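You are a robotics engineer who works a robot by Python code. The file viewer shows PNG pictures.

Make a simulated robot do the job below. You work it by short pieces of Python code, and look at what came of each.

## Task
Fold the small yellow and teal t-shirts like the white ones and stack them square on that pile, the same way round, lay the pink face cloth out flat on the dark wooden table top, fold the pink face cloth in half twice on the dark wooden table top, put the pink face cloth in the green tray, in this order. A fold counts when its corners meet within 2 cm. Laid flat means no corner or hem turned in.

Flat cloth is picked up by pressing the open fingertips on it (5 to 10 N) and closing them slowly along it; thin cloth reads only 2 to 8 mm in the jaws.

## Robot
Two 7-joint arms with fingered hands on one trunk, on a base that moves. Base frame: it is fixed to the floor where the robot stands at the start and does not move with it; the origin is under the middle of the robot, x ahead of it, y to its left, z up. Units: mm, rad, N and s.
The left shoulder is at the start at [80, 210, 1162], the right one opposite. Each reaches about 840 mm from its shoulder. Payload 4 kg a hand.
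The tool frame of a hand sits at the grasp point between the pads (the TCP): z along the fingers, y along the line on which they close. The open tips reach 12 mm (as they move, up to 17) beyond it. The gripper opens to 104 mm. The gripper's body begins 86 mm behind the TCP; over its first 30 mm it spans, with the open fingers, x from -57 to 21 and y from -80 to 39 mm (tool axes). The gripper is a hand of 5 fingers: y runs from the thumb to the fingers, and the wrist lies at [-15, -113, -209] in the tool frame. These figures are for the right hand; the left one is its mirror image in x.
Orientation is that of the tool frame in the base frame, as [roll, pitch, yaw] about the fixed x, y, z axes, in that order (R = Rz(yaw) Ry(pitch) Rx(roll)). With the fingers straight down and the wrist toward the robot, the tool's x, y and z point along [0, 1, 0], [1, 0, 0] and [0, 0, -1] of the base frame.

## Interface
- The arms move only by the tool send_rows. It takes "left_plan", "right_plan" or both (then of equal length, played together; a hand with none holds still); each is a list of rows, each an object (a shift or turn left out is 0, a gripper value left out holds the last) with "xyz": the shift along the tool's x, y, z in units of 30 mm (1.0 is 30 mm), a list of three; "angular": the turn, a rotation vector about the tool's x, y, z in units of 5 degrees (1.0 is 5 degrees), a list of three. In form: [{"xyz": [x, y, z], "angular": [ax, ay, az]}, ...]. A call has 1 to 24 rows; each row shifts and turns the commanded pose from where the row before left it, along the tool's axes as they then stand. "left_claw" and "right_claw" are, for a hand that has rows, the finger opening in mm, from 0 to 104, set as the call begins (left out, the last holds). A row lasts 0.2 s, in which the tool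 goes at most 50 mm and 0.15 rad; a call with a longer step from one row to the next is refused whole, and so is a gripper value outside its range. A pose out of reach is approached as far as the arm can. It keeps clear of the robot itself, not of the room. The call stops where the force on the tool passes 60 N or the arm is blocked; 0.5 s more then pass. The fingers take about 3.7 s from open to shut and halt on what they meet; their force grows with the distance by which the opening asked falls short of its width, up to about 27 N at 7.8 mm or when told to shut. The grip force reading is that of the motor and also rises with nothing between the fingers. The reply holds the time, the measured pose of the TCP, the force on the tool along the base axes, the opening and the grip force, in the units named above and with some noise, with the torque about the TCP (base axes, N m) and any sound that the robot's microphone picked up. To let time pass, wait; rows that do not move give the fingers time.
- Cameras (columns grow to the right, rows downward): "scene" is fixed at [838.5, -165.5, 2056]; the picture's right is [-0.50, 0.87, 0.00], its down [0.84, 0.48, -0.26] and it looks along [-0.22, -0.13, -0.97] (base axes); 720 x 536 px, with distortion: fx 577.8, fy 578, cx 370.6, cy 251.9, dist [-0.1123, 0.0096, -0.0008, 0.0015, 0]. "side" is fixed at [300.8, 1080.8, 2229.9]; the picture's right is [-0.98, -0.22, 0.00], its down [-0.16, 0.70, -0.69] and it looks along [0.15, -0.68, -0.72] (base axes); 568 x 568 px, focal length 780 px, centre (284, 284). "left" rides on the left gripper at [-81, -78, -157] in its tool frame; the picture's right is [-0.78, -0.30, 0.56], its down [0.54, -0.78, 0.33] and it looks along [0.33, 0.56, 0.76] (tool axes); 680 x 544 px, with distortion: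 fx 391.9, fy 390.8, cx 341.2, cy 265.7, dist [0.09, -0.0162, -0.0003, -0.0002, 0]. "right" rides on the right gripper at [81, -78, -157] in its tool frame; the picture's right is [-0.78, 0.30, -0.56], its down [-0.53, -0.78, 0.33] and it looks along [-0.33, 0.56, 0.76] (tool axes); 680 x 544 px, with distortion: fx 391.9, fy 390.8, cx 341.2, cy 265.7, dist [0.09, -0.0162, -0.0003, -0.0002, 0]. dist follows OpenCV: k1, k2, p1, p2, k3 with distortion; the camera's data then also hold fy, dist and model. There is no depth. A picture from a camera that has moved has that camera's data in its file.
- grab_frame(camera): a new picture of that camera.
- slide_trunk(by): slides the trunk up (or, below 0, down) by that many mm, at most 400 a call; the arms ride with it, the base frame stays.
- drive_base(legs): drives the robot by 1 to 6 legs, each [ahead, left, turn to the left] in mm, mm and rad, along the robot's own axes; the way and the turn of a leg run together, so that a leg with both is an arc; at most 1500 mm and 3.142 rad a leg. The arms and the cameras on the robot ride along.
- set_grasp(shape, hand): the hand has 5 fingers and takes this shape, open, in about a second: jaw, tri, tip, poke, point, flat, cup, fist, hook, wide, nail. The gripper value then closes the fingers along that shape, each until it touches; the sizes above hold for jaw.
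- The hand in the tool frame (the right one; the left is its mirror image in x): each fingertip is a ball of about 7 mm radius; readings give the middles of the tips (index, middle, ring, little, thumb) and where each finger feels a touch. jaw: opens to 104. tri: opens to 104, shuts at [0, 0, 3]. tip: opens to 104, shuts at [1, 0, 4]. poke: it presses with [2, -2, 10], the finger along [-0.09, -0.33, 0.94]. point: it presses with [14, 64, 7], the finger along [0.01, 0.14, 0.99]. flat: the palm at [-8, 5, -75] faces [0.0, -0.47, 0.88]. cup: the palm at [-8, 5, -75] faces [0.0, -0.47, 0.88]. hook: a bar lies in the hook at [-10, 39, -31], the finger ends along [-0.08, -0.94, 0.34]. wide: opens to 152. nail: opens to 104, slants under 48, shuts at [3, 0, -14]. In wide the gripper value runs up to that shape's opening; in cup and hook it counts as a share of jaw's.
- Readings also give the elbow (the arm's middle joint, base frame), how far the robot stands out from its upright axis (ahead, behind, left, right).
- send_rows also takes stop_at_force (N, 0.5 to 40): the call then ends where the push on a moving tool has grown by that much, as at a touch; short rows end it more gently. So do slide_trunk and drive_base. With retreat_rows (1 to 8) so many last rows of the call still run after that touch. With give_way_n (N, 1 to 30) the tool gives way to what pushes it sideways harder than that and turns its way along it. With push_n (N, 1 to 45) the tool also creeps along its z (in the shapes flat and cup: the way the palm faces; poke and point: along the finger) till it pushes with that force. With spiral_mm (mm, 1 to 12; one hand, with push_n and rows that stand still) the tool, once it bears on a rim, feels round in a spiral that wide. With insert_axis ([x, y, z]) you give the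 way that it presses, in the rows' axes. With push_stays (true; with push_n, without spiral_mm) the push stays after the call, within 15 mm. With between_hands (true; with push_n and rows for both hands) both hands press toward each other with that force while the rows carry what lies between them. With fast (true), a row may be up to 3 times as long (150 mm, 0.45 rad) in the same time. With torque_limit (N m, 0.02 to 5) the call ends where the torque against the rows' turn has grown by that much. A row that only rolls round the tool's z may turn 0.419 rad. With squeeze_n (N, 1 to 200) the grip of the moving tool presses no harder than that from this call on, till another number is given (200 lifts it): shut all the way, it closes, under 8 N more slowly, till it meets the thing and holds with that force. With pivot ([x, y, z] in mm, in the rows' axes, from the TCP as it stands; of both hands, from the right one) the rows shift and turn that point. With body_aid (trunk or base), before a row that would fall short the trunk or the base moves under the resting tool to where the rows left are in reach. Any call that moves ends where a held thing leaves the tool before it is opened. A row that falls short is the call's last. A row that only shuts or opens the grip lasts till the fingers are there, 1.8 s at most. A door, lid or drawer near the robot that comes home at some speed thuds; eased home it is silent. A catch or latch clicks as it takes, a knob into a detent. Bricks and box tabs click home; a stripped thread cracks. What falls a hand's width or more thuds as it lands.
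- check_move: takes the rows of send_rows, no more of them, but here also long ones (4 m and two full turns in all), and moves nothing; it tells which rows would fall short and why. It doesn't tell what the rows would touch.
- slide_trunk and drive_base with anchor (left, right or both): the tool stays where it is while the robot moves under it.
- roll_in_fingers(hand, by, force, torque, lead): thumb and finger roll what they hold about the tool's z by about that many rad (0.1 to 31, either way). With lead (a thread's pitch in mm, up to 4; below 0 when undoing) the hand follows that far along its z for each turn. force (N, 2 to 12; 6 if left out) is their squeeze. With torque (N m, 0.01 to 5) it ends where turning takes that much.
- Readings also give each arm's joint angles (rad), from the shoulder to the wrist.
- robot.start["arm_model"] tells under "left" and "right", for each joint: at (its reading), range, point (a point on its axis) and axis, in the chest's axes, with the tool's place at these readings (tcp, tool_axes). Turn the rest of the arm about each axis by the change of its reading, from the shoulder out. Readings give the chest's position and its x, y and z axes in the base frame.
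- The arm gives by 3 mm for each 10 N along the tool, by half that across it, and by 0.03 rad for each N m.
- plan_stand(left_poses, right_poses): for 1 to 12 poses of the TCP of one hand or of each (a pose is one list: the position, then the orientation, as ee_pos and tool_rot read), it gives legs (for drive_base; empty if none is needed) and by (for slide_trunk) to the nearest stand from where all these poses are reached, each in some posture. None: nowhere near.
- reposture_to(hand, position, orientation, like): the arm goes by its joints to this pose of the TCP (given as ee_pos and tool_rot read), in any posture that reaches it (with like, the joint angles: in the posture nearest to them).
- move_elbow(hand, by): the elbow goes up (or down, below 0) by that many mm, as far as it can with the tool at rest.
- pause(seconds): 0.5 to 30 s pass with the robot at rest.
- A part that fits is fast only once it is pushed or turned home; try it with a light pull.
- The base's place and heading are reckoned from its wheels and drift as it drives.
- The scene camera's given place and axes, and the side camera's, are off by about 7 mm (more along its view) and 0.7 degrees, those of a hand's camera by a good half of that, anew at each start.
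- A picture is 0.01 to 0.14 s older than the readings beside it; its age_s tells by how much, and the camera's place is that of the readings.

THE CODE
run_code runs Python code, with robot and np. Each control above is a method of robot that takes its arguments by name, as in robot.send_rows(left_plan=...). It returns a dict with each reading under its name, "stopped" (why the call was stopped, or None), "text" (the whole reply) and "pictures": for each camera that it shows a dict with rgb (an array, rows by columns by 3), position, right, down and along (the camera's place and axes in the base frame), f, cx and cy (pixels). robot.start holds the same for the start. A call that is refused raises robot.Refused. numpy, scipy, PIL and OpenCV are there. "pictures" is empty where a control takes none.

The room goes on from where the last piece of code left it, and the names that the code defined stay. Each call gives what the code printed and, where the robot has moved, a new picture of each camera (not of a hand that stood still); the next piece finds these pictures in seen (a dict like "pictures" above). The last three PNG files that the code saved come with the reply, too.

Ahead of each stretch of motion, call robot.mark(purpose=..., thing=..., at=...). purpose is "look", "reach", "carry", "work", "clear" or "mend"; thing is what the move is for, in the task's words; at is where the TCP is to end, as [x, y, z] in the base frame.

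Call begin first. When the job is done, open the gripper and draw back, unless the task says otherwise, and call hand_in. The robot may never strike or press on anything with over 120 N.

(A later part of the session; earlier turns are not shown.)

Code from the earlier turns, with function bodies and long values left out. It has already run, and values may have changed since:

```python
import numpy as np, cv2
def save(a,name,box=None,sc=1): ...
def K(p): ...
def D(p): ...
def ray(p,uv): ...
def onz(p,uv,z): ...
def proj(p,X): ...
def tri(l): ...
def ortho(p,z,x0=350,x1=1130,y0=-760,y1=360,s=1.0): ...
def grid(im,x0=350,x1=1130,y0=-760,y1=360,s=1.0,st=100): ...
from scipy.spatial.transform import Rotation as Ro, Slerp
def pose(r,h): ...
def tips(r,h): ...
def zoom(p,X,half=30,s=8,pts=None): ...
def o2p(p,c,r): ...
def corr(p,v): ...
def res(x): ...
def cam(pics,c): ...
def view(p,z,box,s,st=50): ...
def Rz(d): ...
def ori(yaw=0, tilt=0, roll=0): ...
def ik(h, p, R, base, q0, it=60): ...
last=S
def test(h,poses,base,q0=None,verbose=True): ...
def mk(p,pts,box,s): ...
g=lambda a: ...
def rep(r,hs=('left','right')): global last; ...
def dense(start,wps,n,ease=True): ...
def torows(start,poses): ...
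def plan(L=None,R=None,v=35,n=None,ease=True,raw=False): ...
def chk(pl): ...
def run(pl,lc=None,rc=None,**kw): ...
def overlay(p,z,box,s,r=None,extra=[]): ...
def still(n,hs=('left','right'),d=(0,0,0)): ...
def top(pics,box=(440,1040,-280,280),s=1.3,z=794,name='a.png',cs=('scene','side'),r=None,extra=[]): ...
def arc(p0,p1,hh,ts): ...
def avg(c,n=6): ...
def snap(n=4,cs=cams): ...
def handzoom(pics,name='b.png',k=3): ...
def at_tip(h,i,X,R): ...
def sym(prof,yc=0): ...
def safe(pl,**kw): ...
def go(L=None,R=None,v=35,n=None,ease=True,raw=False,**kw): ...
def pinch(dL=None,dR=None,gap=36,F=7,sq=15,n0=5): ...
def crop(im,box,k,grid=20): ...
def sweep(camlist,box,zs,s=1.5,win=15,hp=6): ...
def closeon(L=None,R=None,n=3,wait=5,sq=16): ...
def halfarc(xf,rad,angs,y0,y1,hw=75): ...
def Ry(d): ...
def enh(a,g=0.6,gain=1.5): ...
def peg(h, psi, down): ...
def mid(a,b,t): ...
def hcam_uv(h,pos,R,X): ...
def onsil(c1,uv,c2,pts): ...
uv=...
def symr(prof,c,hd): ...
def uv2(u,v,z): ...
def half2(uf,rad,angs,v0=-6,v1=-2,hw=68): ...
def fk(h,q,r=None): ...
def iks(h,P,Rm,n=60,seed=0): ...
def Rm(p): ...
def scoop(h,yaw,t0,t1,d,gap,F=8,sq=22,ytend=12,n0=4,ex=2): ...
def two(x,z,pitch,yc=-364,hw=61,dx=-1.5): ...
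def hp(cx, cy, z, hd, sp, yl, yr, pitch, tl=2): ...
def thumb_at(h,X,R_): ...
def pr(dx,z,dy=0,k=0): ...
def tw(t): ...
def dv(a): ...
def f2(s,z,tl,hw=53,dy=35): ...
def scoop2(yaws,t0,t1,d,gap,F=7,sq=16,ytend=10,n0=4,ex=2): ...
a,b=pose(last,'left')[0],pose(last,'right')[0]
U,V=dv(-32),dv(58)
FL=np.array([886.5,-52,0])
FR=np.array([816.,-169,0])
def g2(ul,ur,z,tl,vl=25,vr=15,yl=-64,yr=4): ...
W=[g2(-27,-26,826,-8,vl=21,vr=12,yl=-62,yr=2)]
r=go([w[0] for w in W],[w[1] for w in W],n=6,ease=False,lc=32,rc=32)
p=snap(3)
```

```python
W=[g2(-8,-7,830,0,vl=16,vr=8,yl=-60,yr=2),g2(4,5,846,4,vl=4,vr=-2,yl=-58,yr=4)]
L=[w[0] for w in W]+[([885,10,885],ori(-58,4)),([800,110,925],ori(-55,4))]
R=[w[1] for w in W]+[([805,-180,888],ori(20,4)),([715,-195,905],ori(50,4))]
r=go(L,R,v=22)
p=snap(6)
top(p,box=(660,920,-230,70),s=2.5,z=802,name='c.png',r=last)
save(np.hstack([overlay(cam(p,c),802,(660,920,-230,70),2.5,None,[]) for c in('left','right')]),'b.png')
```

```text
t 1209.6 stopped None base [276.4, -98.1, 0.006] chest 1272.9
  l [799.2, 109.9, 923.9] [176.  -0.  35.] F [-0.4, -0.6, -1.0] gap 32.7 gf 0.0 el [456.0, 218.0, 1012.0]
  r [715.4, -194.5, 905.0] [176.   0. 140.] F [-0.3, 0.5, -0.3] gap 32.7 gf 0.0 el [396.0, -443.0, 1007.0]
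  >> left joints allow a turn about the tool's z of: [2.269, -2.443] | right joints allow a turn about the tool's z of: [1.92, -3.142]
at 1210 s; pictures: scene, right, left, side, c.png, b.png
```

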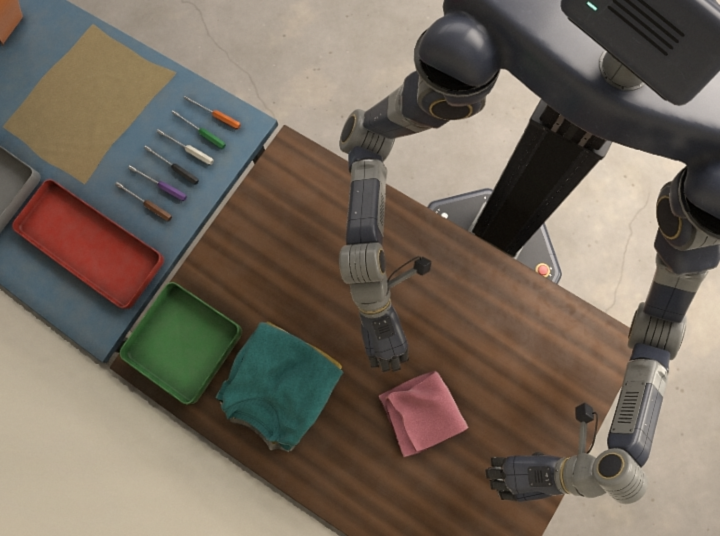

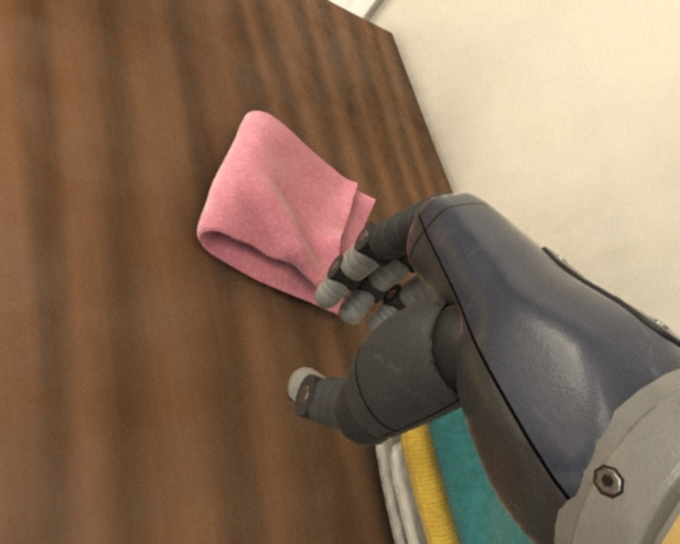

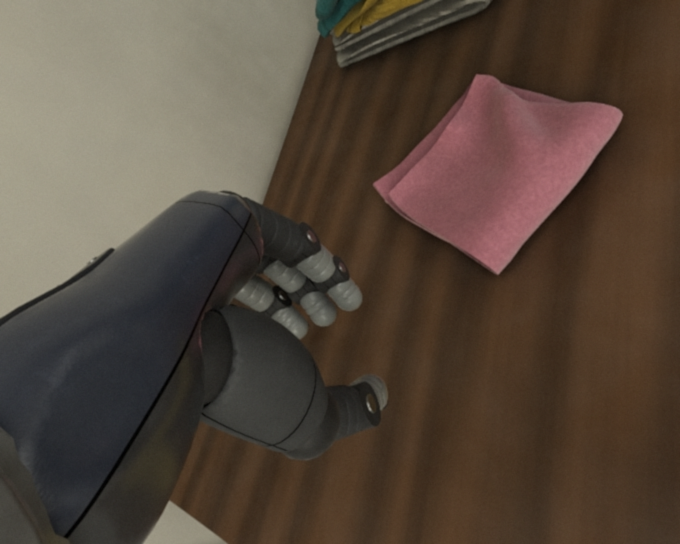

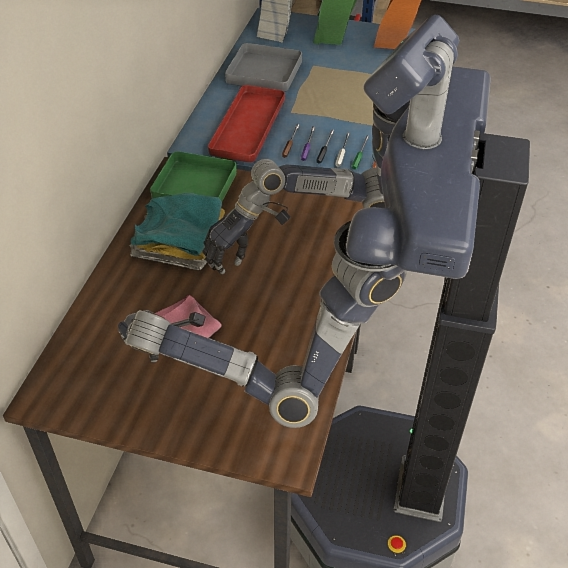

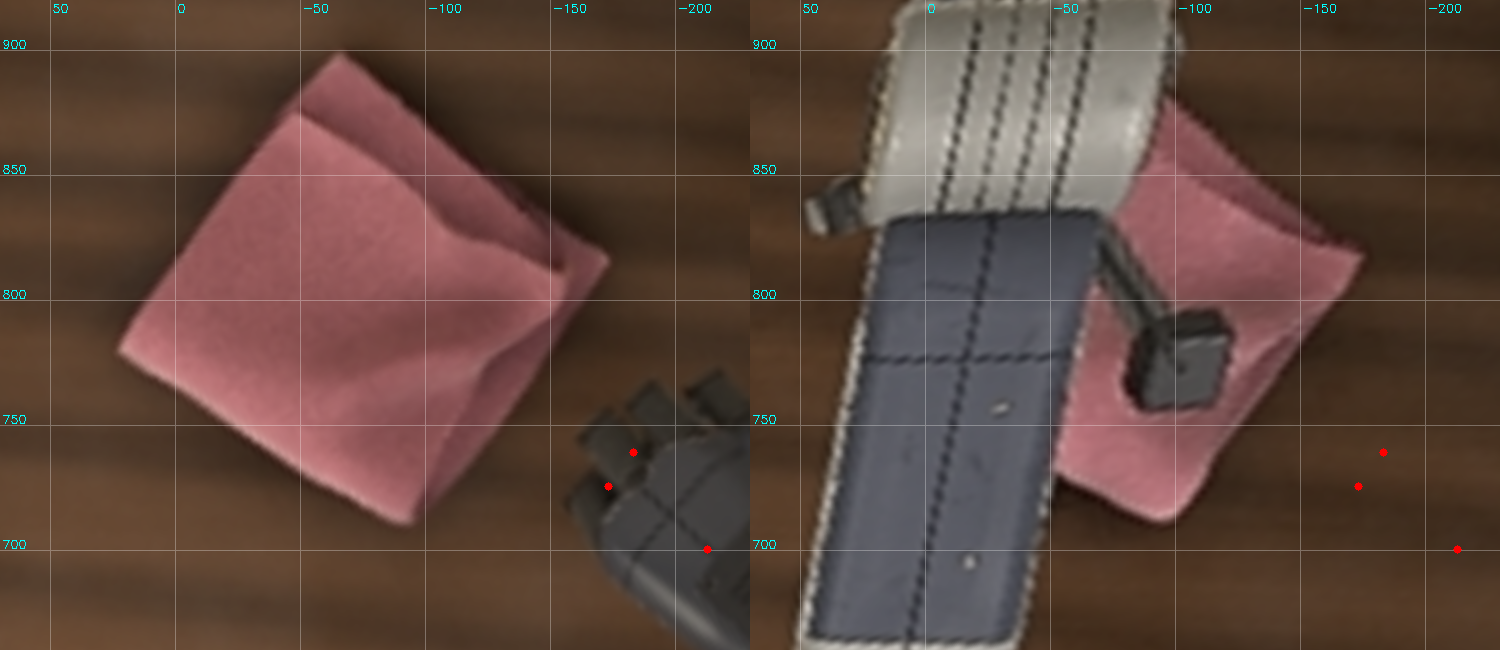

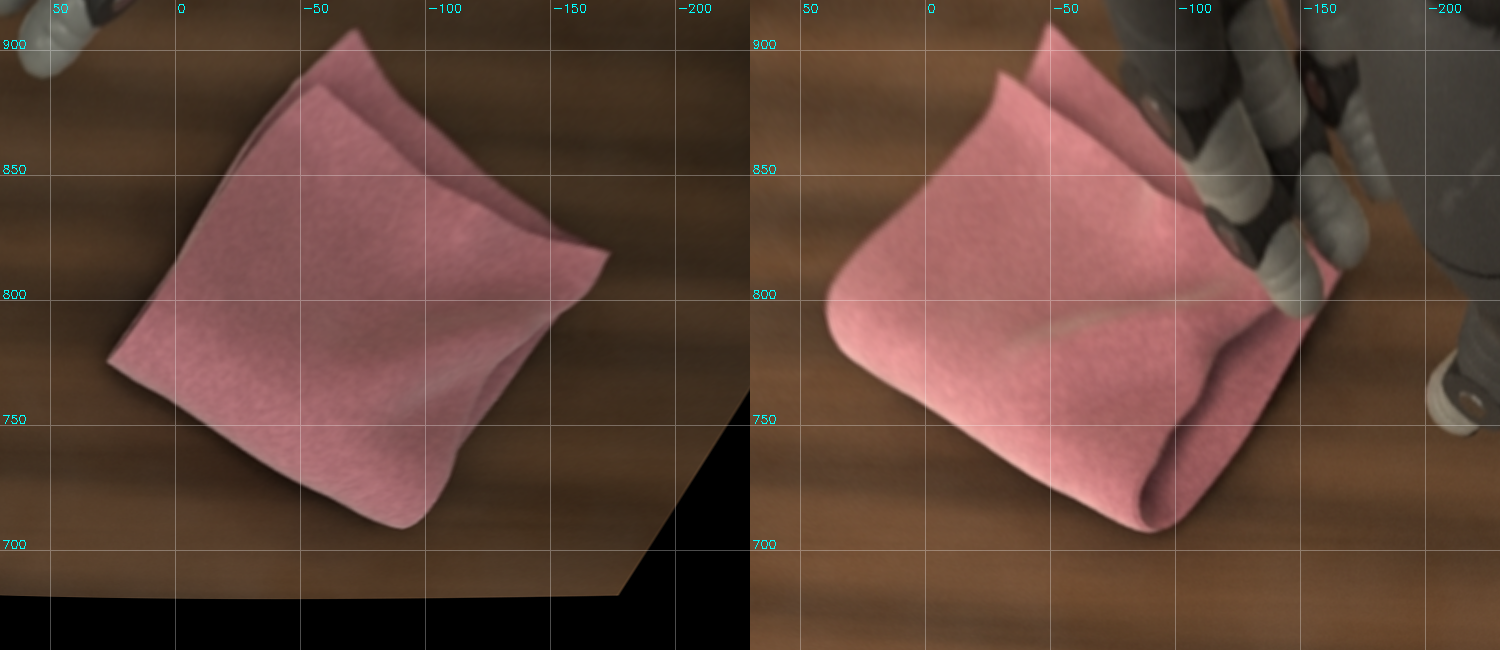

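```python
p=snap(8,('left','right','scene'))
save(enh(crop(p['left']['rgb'],(360,150,520,290),8),0.85,1.4),'a.png')
save(enh(crop(p['right']['rgb'],(185,100,385,325),5),0.9,1.1),'b.png')
cl,cr,cs=[cam(p,c) for c in('left','right','scene')]
print(tri([(cl,(374,184)),(cr,(376,199))]),tri([(cl,(387,195)),(cr,(358,182))]))
```

```text
(array([893.6, -59. , 817.3]), [0.3, 0.3]) (array([873.3, -42.2, 820.2]), [0.6, 0.6])
at 1210 s; pictures: a.png, b.png
```

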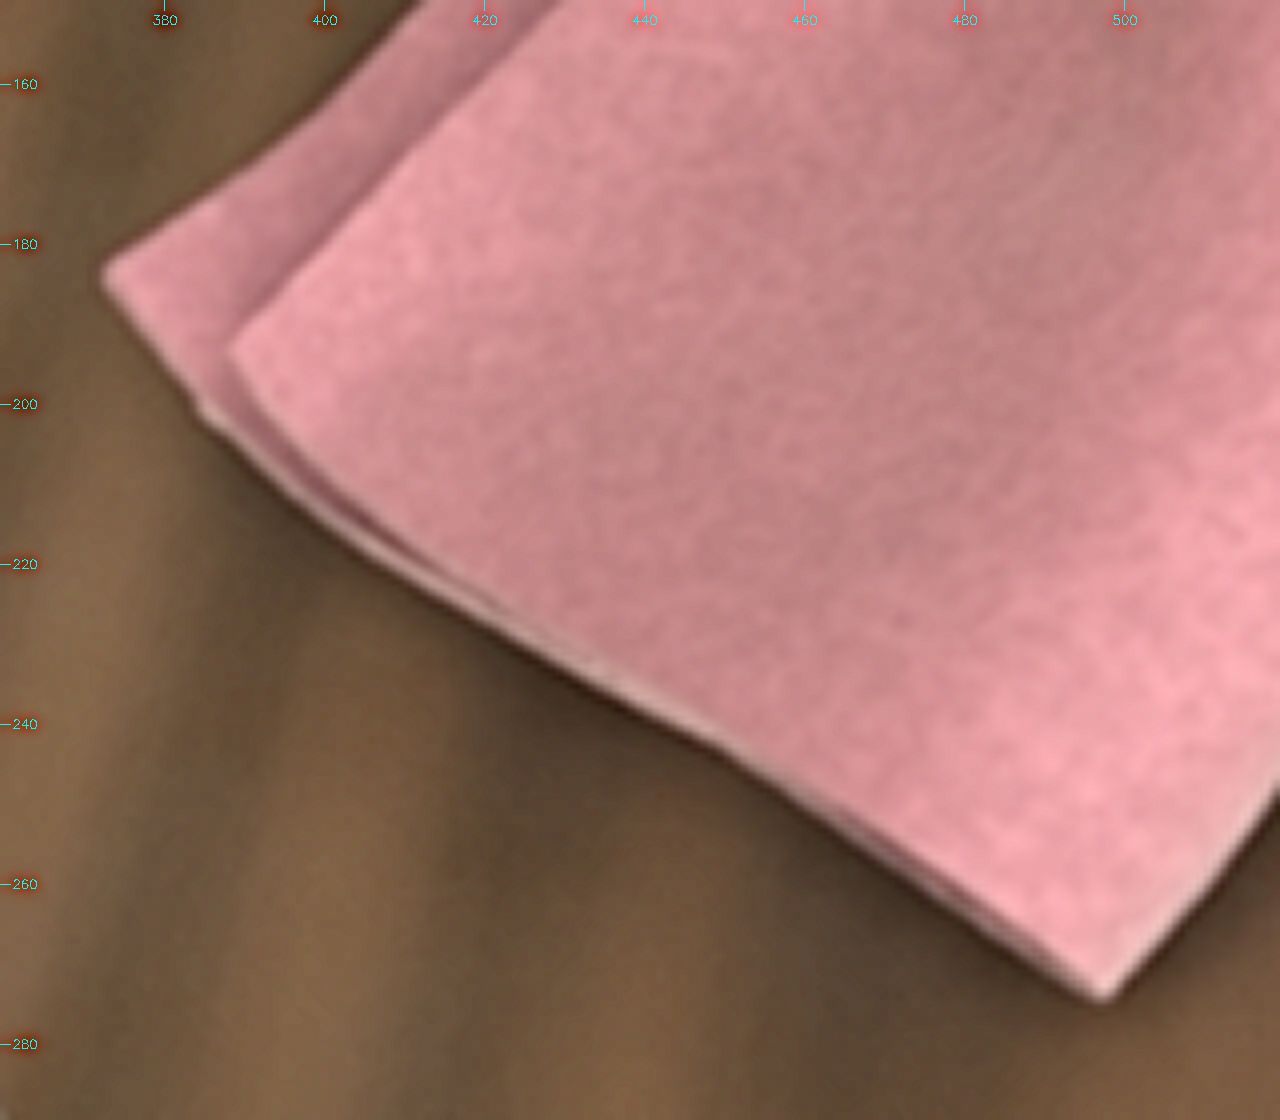

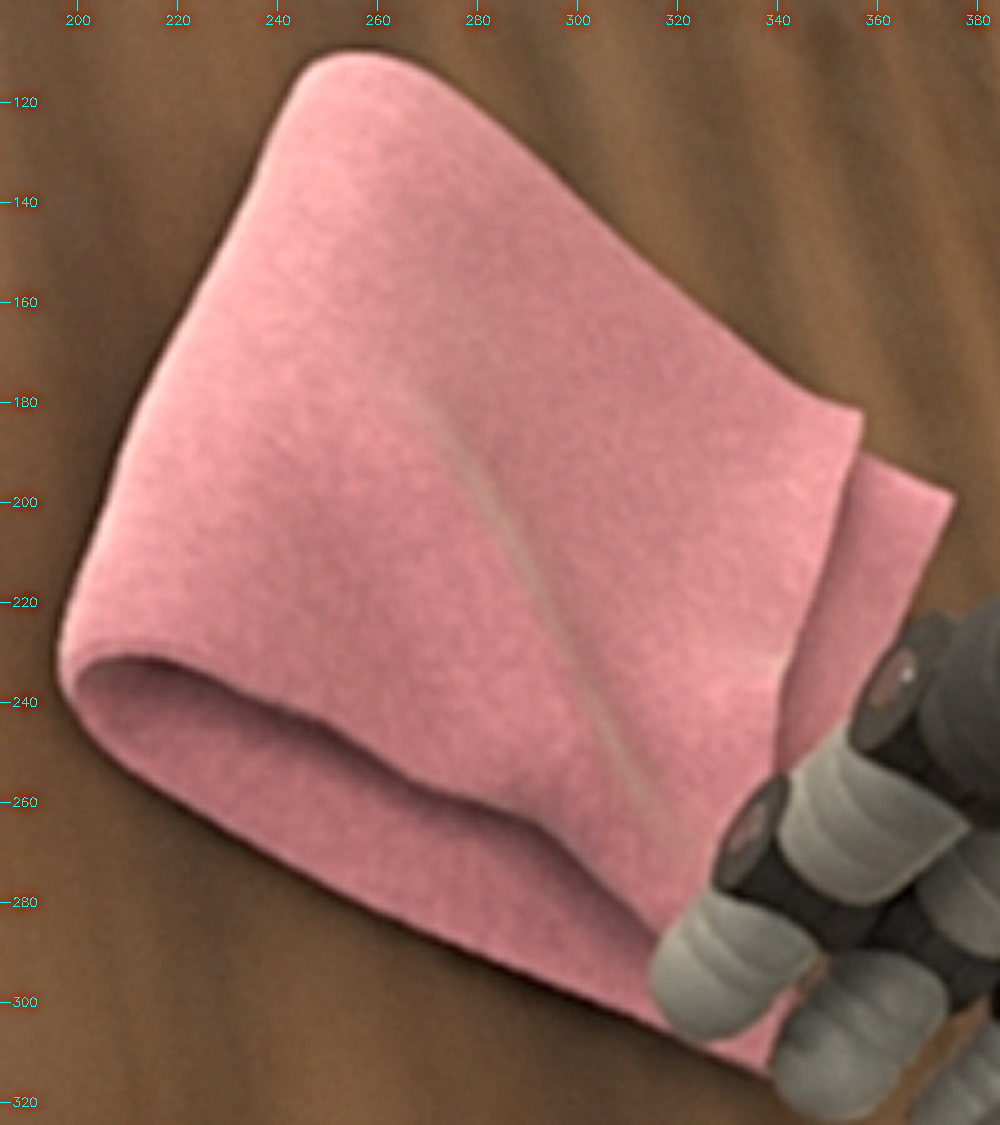

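```python
import time
P=snap(4)
print(list(P))
save(np.hstack([P['left']['rgb'],P['right']['rgb']]),'a.png')
save(np.hstack([cv2.resize(P['scene']['rgb'],None,fx=1.3,fy=1.3)[:696],cv2.resize(P['side']['rgb'],None,fx=1.3,fy=1.3)[:696]]),'b.png')
top(P,(660,960,-220,100),2.4,812,'c.png',cs=('scene','left'))
rep(last)
```

```text
['scene', 'side', 'left', 'right']
t 1209.6 stopped None base [276.4, -98.1, 0.006] chest 1272.9
  l [799.2, 109.9, 923.9] [176.  -0.  35.] F [-0.4, -0.6, -1.0] gap 32.7 gf 0.0 el [456.0, 218.0, 1012.0]
  r [715.4, -194.5, 905.0] [176.   0. 140.] F [-0.3, 0.5, -0.3] gap 32.7 gf 0.0 el [396.0, -443.0, 1007.0]
  >> left joints allow a turn about the tool's z of: [2.269, -2.443] | right joints allow a turn about the tool's z of: [1.92, -3.142]
at 1210 s; pictures: a.png, b.png, c.png
```

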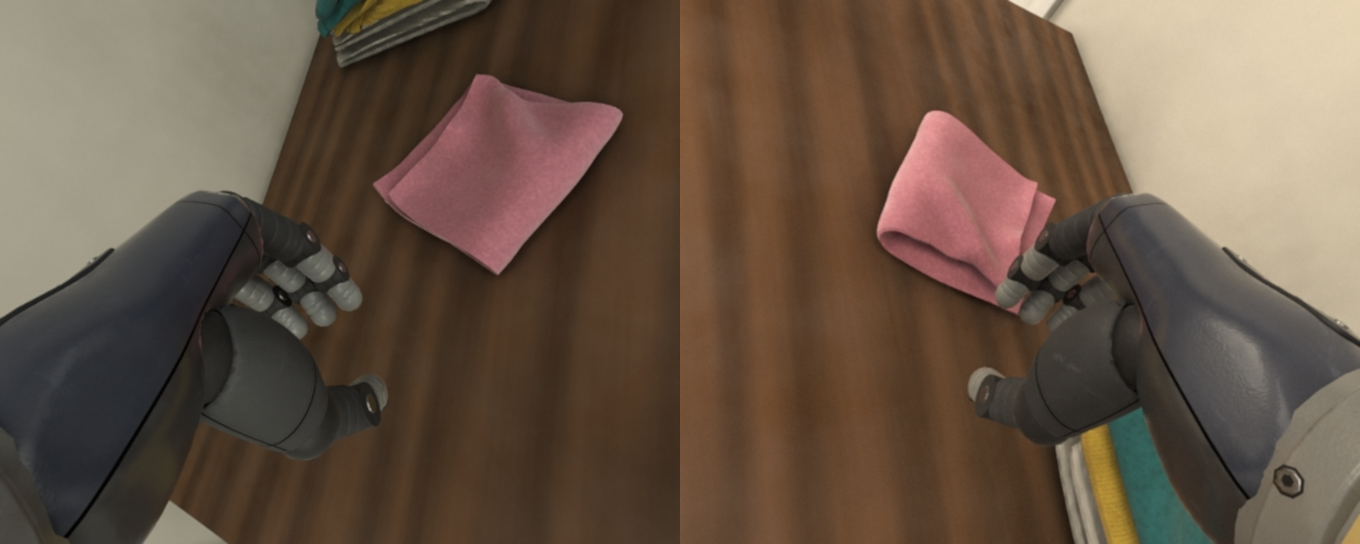

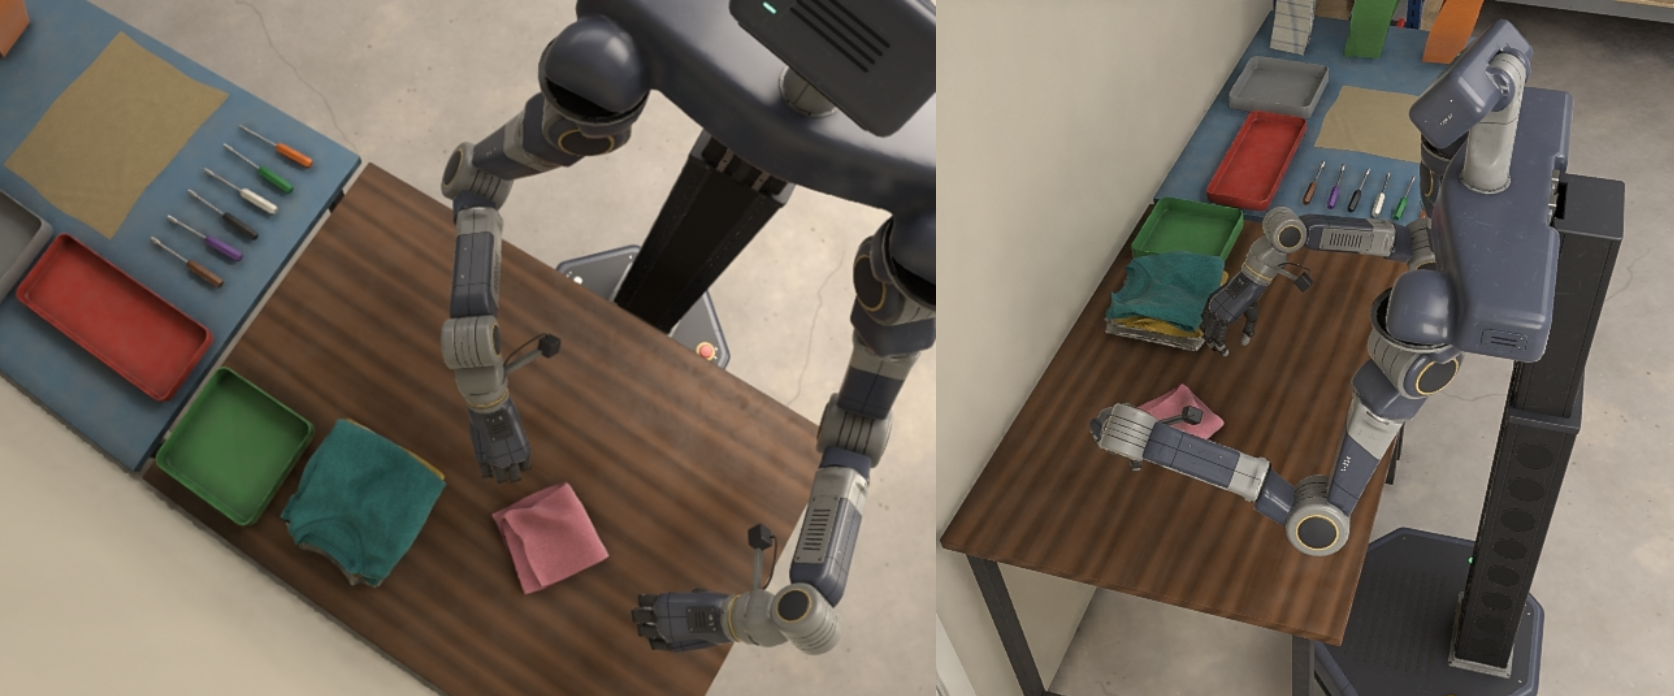

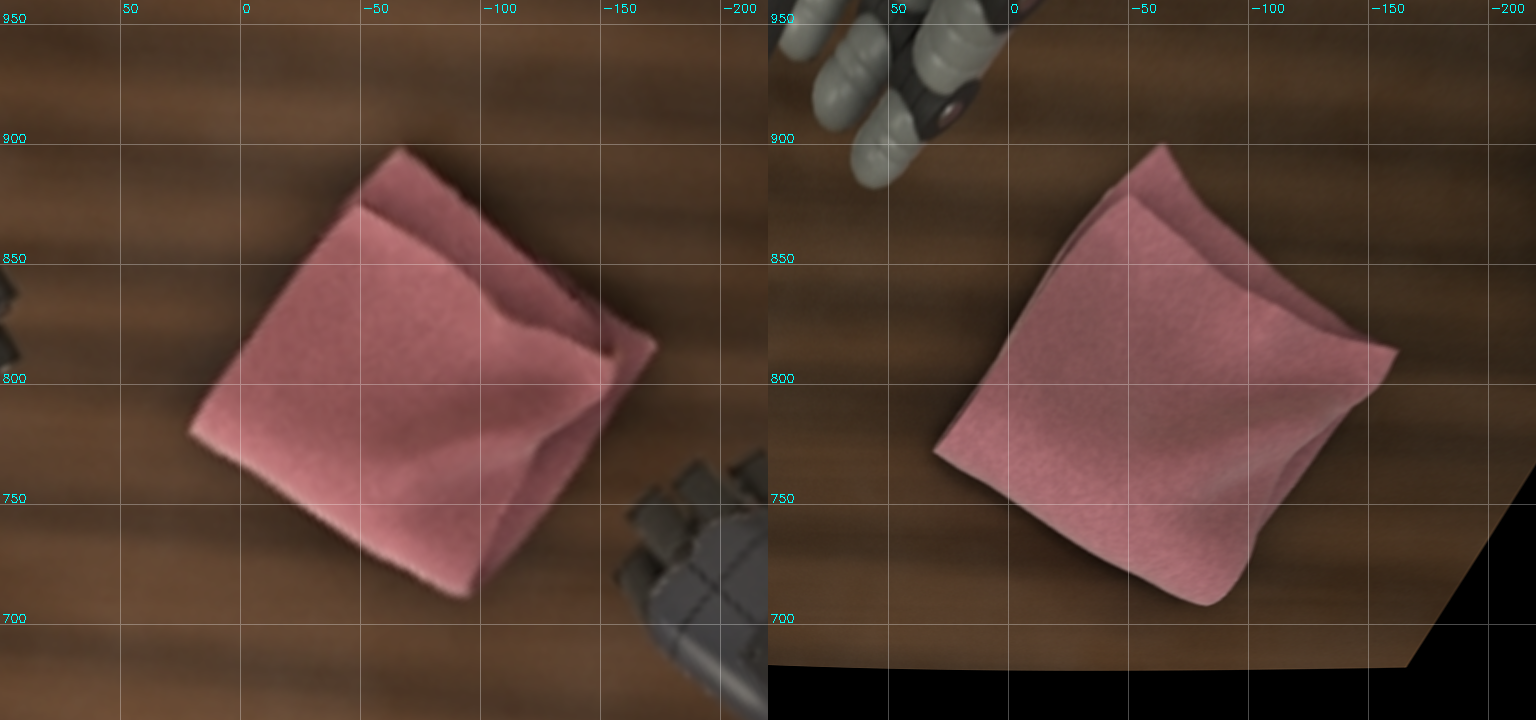

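```python
P=snap(10,('left','right','scene'))
print(P['left']['position'],P['right']['position'])
a=crop(enh(P['left']['rgb'],0.6,1.3),(355,130,475,260),6)
b=crop(enh(P['right']['rgb'],0.6,1.2),(180,95,400,330),3.32)
h=min(a.shape[0],b.shape[0])
save(np.hstack([a[:h],b[:h]]),'a.png')
print(U,V)
for nm,X in dict(c1=(890,-56,795),c2=(883,-48,800),c3=(893.6,-59,817),c4=(873.3,-42.2,820)).items(): print(nm,proj(P['left'],X).round(1))
```

```text
[ 681.3  136.4 1075. ] [ 596.2 -209.6 1056.1]
[ 0.8480481  -0.52991926  0.        ] [0.52991926 0.8480481  0.        ]
c1 [[386.  199.6]]
c2 [[387.9 203.3]]
c3 [[372.1 185.6]]
c4 [[384.9 196.6]]
at 1210 s; pictures: a.png
```

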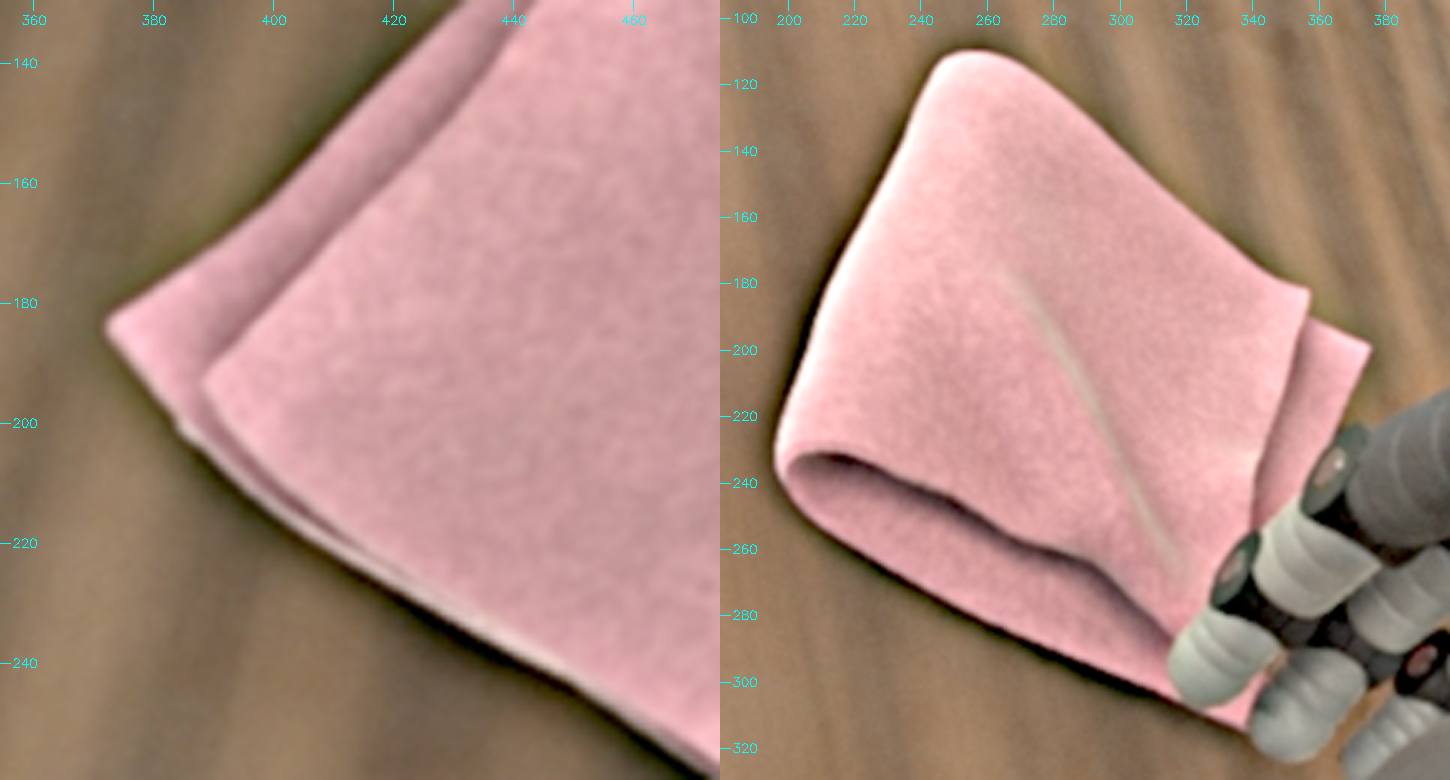

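```python
for X,o in [((935,120,828),(-70,25)),((925,110,828),(-70,25)),((915,100,828),(-72,22)),((930,90,828),(-70,20))]:
    pl=plan(L=[(X,ori(*o))])
    c=robot.check_move(**pl); print(X,o,c['text'][:200])
    R_=ori(*o); print('cam',(np.array(X)+R_@np.array([-81,-78,-157])).round())
```

```text
(935, 120, 828) (-70, 25) left hand would fall short: row 5, 6 (row 5: joint 4 at its end (1 is at the shoulder); short by 10.0 mm and 0.035 rad; the last pose is in reach with the trunk moved by -100.0 mm; with body_aid the r
cam [812. 221. 937.]
(925, 110, 828) (-70, 25) left hand would fall short: row 5, 6 (row 5: joint 4 at its end (1 is at the shoulder); short by 3.0 mm and 0.0 rad; the last pose is in reach with the trunk moved by -100.0 mm; with body_aid the robo
cam [802. 211. 937.]
(915, 100, 828) (-72, 22) left hand would fall short: row 6 (row 6: joint 4 at its end (1 is at the shoulder); short by 14.0 mm and 0.035 rad; the last pose is in reach with the trunk moved by -50.0 mm; with body_aid the robot
cam [797. 200. 944.]
(930, 90, 828) (-70, 20) left hand would fall short: row 6 (row 6: joint 4 at its end (1 is at the shoulder); short by 17.0 mm and 0.035 rad; the last pose is in reach with the trunk moved by -50.0 mm; with body_aid the robot
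cam [810. 182. 949.]
at 1210 s; pictures: scene, side
```

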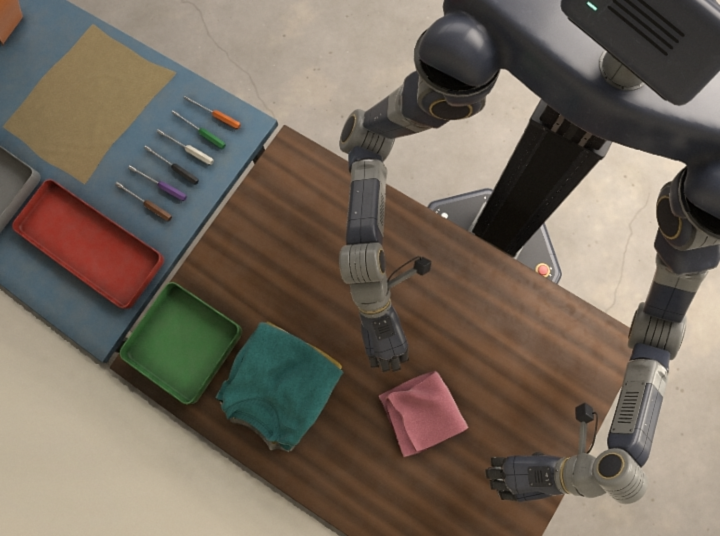

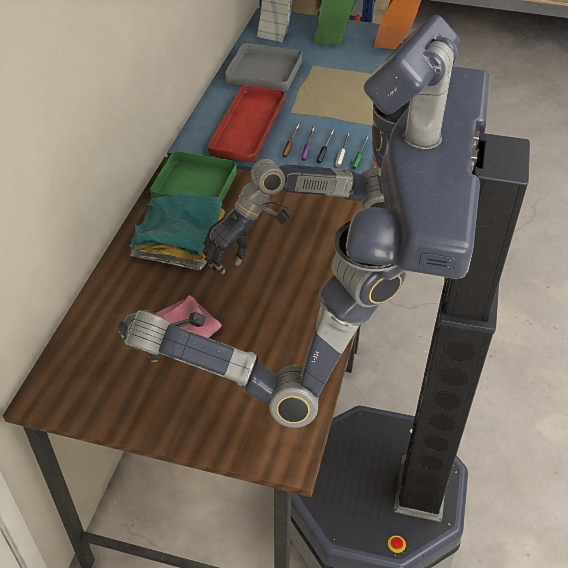

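```python
X=(905,108,828)
robot.mark(purpose='look',thing='pink face cloth',at=list(X))
go(L=[(X,ori(-68,26))])
P=snap(10,('left',))
print(P['left']['position'])
save(P['left']['rgb'],'a.png')
uv=proj(P['left'],[(885,-50,805),(776,27,805)]); print(uv)
```

```text
Traceback (most recent call last):
  File "code398", line 3, in <module>
    go(L=[(X,ori(-68,26))])
    ~~^^^^^^^^^^^^^^^^^^^^^
  File "code78", line 9, in go
    def go(L=None,R=None,v=35,n=None,ease=True,raw=False,**kw): return safe(plan(L,R,v,n,ease,raw),**kw)
                                                                       ~~~~^^^^^^^^^^^^^^^^^^^^^^^^^^^^^
  File "code78", line 5, in safe
    if 'every row' not in c['text']: raise RuntimeError(c['text'][:500])
                                     ^^^^^^^^^^^^^^^^^^^^^^^^^^^^^^^^^^^
RuntimeError: left hand would fall short: row 6 (row 6: joint 4 at its end (1 is at the shoulder); short by 6.0 mm and 0.017 rad; the last pose is in reach with the trunk moved by -150.0 mm; with body_aid the robot looks for a place from which the rows are in reach)
left fingertips at the last pose, as now bent (base frame): [[908.0, 85.0, 835.0], [924.0, 91.0, 835.0], [938.0, 99.0, 839.0], [951.0, 108.0, 850.0], [898.0, 128.0, 815.0]]
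at 1210 s; pictures: scene, side
```

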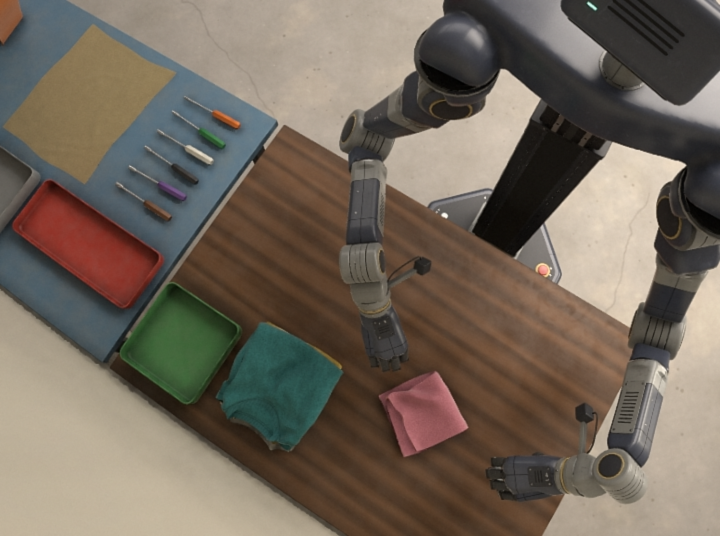

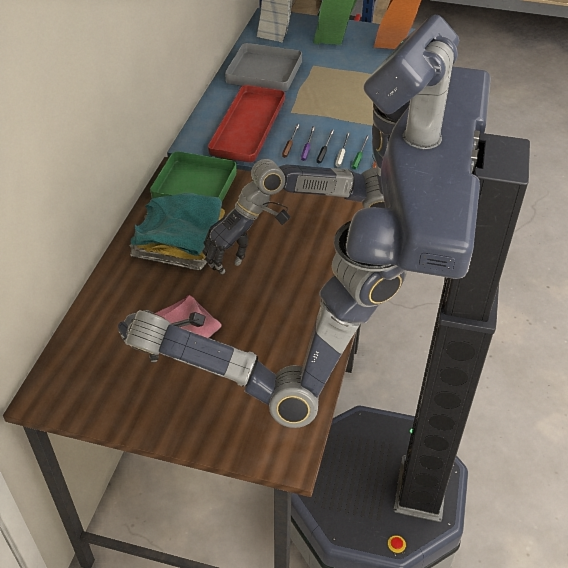

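```python
ok=None
for X,o in [((905,125,828),(-62,26)),((895,125,828),(-62,26)),((885,125,828),(-62,26)),((875,125,828),(-60,26))]:
    c=robot.check_move(**plan(L=[(X,ori(*o))]))
    if 'every row' in c['text']: ok=(X,o); break
print(ok)
X,o=ok
robot.mark(purpose='look',thing='pink face cloth',at=list(X))
go(L=[(X,ori(*o))])
P=snap(10,('left',))
print(P['left']['position'])
uv=proj(P['left'],[(885,-50,805),(776,27,805)]); print(uv)
u0,v0=uv[0].astype(int)
save(crop(enh(P['left']['rgb'],0.6,1.3),(u0-40,v0-70,min(680,u0+200),v0+90),6),'a.png')
```

```text
((905, 125, 828), (-62, 26))
t 1211.8 stopped None base [276.4, -98.1, 0.006] chest 1272.9
  l [904.7, 125.4, 827.6] [154.   0.  28.] F [-1.1, -0.8, 0.0] gap 32.7 gf 0.0 el [561.0, 213.0, 1082.0]
  >> left joints allow a turn about the tool's z of: [0.0, -3.316]
[768.5 209.5 936.1]
[[464.95768871 150.25761037]
 [683.39907425 143.82908714]]
at 1212 s; pictures: scene, left, side, a.png
```

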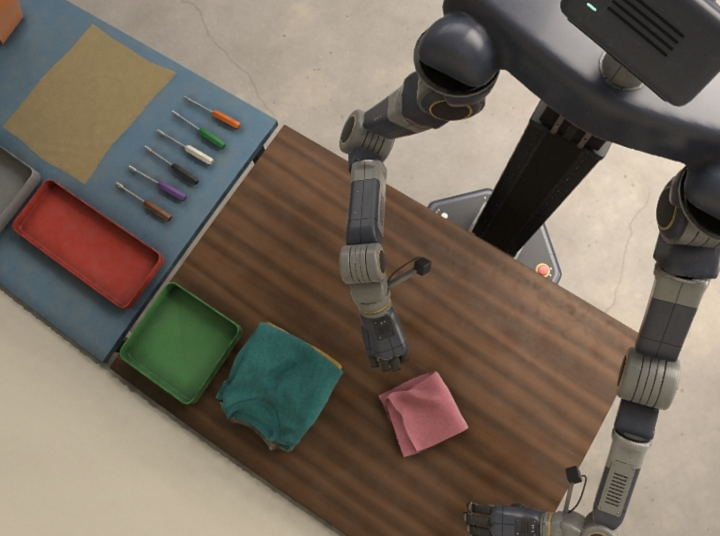

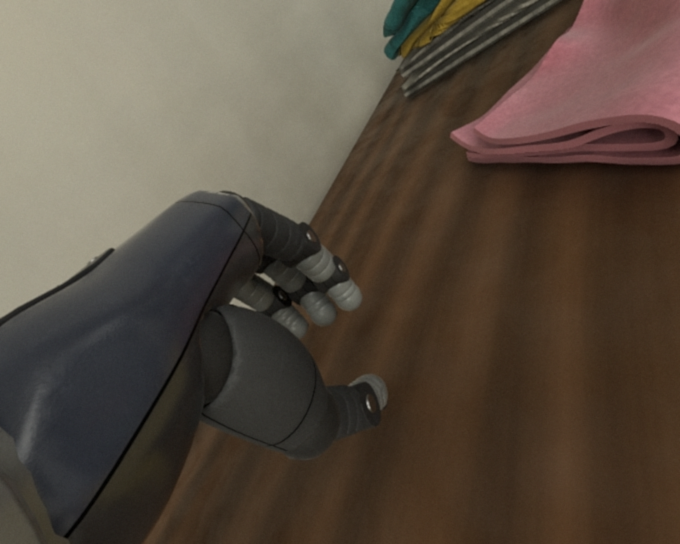

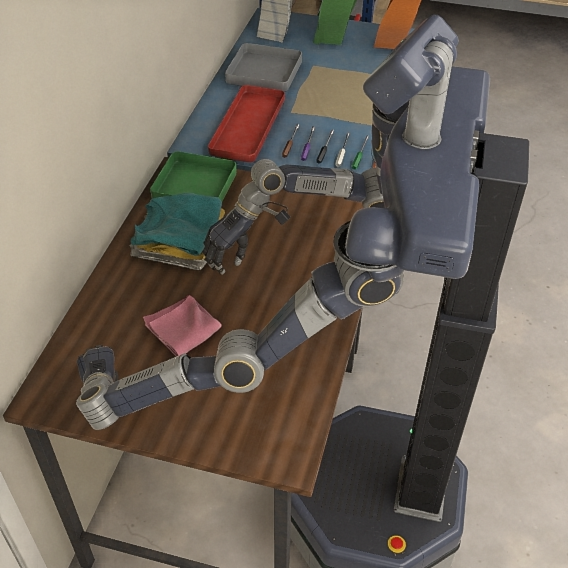

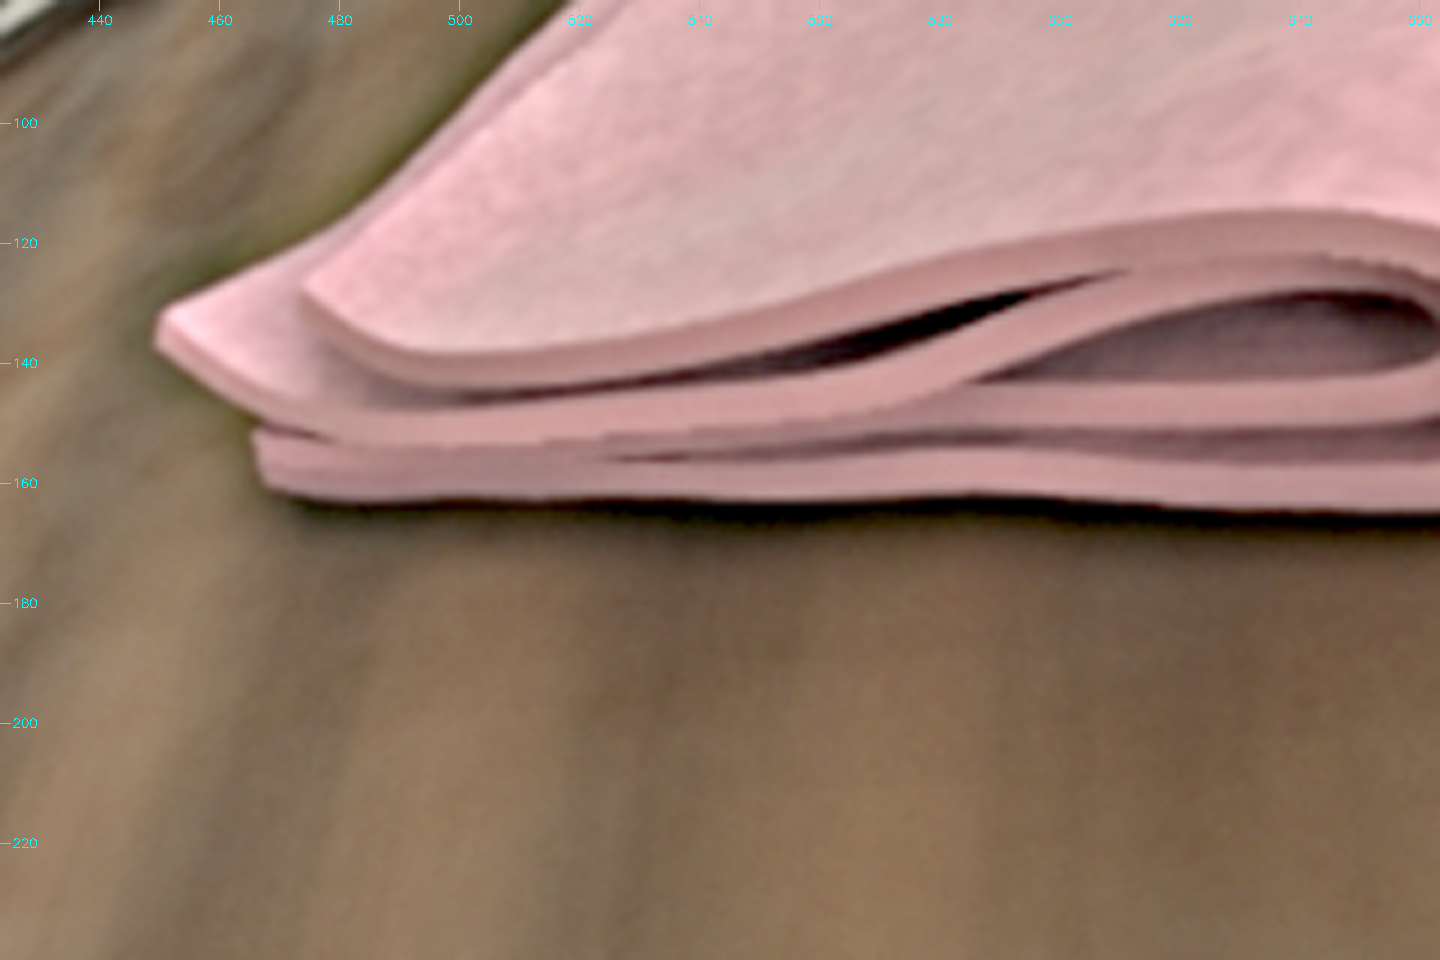

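```python
PL2=P['left']
UV=lambda X:(round(float(np.dot(X,U)),1),round(float(np.dot(X,V)),1),round(float(X[2]),1))
# earlier left view rebuilt from its pose
p0=dict(PL2); Rr=Ro.from_euler('xyz',np.radians([176,0,35])).as_matrix(); Rn=pose(last,'left')[1]; R1=ori(-55,4)
for k in('right','down','along'): p0[k]=R1@Rn.T@np.array(PL2[k])
p0['position']=np.array([681.3,136.4,1075.])
for nm,a,b in[('3rd',(449.5,133),(372,184)),('4th',(473.5,126.5),(388.3,192.5)),('2nd',(465.3,151.5),(383.5,200.5))]:
    X,e=tri([(PL2,a),(p0,b)]); print(nm,X,e,UV(X))
for nm,a,z in[('1st bot',(468,160.5),792.5),('2nd top',(465.3,151.5),802),('2nd top',(465.3,151.5),800)]:
    X=onz(PL2,a,z); print(nm,X.round(1),UV(X))
# rectify onto the vertical plane of the left edge
def side_view(p,v0,u0=640,u1=810,z0=785,z1=845,s=8):
    uu,zz=np.meshgrid(np.arange(u1,u0,-1/s),np.arange(z1,z0,-1/s))
    X=uu[...,None]*U+v0*V+zz[...,None]*np.array([0,0,1.])
    uv=proj(p,X.reshape(-1,3)).reshape(*uu.shape,2).astype(np.float32)
    im=cv2.remap(enh(p['rgb'],.6,1.3),uv[...,0],uv[...,1],cv2.INTER_CUBIC)
    for u in range(u0,u1,10): cv2.line(im,(int((u1-u)*s),0),(int((u1-u)*s),12),(0,255,255),1); cv2.putText(im,str(u),(int((u1-u)*s)-14,26),0,.45,(0,255,255),1)
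    for z in range(z0+5,z1,10): cv2.line(im,(0,int((z1-z)*s)),(12,int((z1-z)*s)),(0,255,255),1); cv2.putText(im,str(z),(14,int((z1-z)*s)+4),0,.45,(0,255,255),1)
    return im
save(side_view(PL2,427),'a.png')
```

```text
3rd [890.6 -57.1 819. ] [0.5, 0.5] (785.5, 423.5, 819.0)
4th [868.3 -43.3 821.3] [0.8, 0.8] (759.3, 423.4, 821.3)
2nd [882.9 -45.9 805.8] [0.6, 0.6] (773.1, 428.9, 805.8)
1st bot [890.4 -57.2 792.5] (785.4, 423.3, 792.5)
2nd top [887.  -53.9 802. ] (780.8, 424.3, 802.0)
2nd top [888.8 -57.8 800. ] (784.4, 421.9, 800.0)
at 1212 s; pictures: a.png
```

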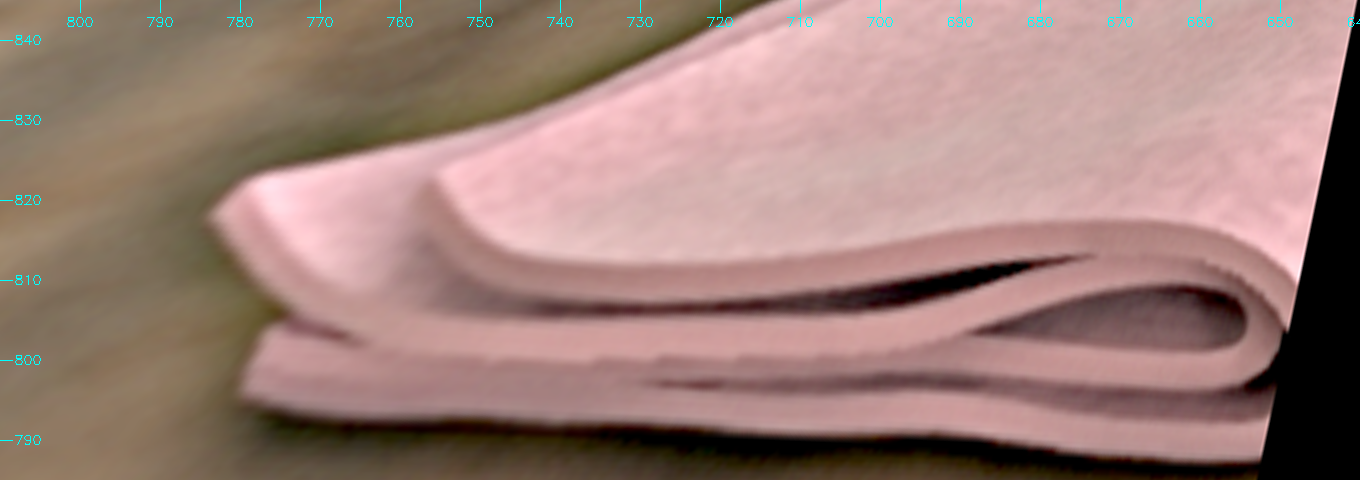

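```python
def W(u,v,z): return u*U+v*V+np.array([0,0,z],float)
def tip_at(h,i,X,R_):
    t=np.array(last[h+'_fingertips'][i],float); return (np.array(X,float)-R_@t,R_)
print(last['left_fingertips'])
R_=ori(-32,-15.5)
hov=tip_at('left',0,W(783,408,838),R_)
print(hov[0], [UV(hov[0]+R_@np.array(t)) for t in last['left_fingertips']])
robot.mark(purpose='reach',thing='pink face cloth',at=hov[0].round().tolist())
go(L=[((885,50,865),ori(-48,6)),hov])
P=snap(6,('left','right'))
top(P,(820,930,-120,0),5,810,'a.png',cs=('left','right'))
print([UV(t) for t in tips(last,'left')])
```

```text
[[-6.5, 22.2, 4.2], [10.8, 24.4, 4.4], [26.2, 23.7, 0.7], [43.0, 26.3, -11.7], [1.0, -24.9, 2.8]]
[866.48309414 -52.66928128 847.97993985] [(783.0, 408.0, 838.0), (785.1, 425.3, 837.2), (785.4, 440.7, 841.0), (791.2, 457.5, 852.2), (738.0, 415.5, 851.9)]
t 1214.4 stopped None base [276.4, -98.1, 0.006] chest 1273.2
  l [866.2, -52.9, 848.6] [-165.   -0.   58.] F [0.0, 0.4, 0.1] gap 32.7 gf 0.1 el [567.0, 142.0, 1064.0]
  >> left joints allow a turn about the tool's z of: [0.698, -1.396]
[(782.9, 407.7, 838.7), (785.0, 425.0, 838.0), (785.3, 440.4, 841.8), (791.0, 457.2, 853.1), (737.8, 415.1, 852.4)]
at 1214 s; pictures: scene, left, side, a.png
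```

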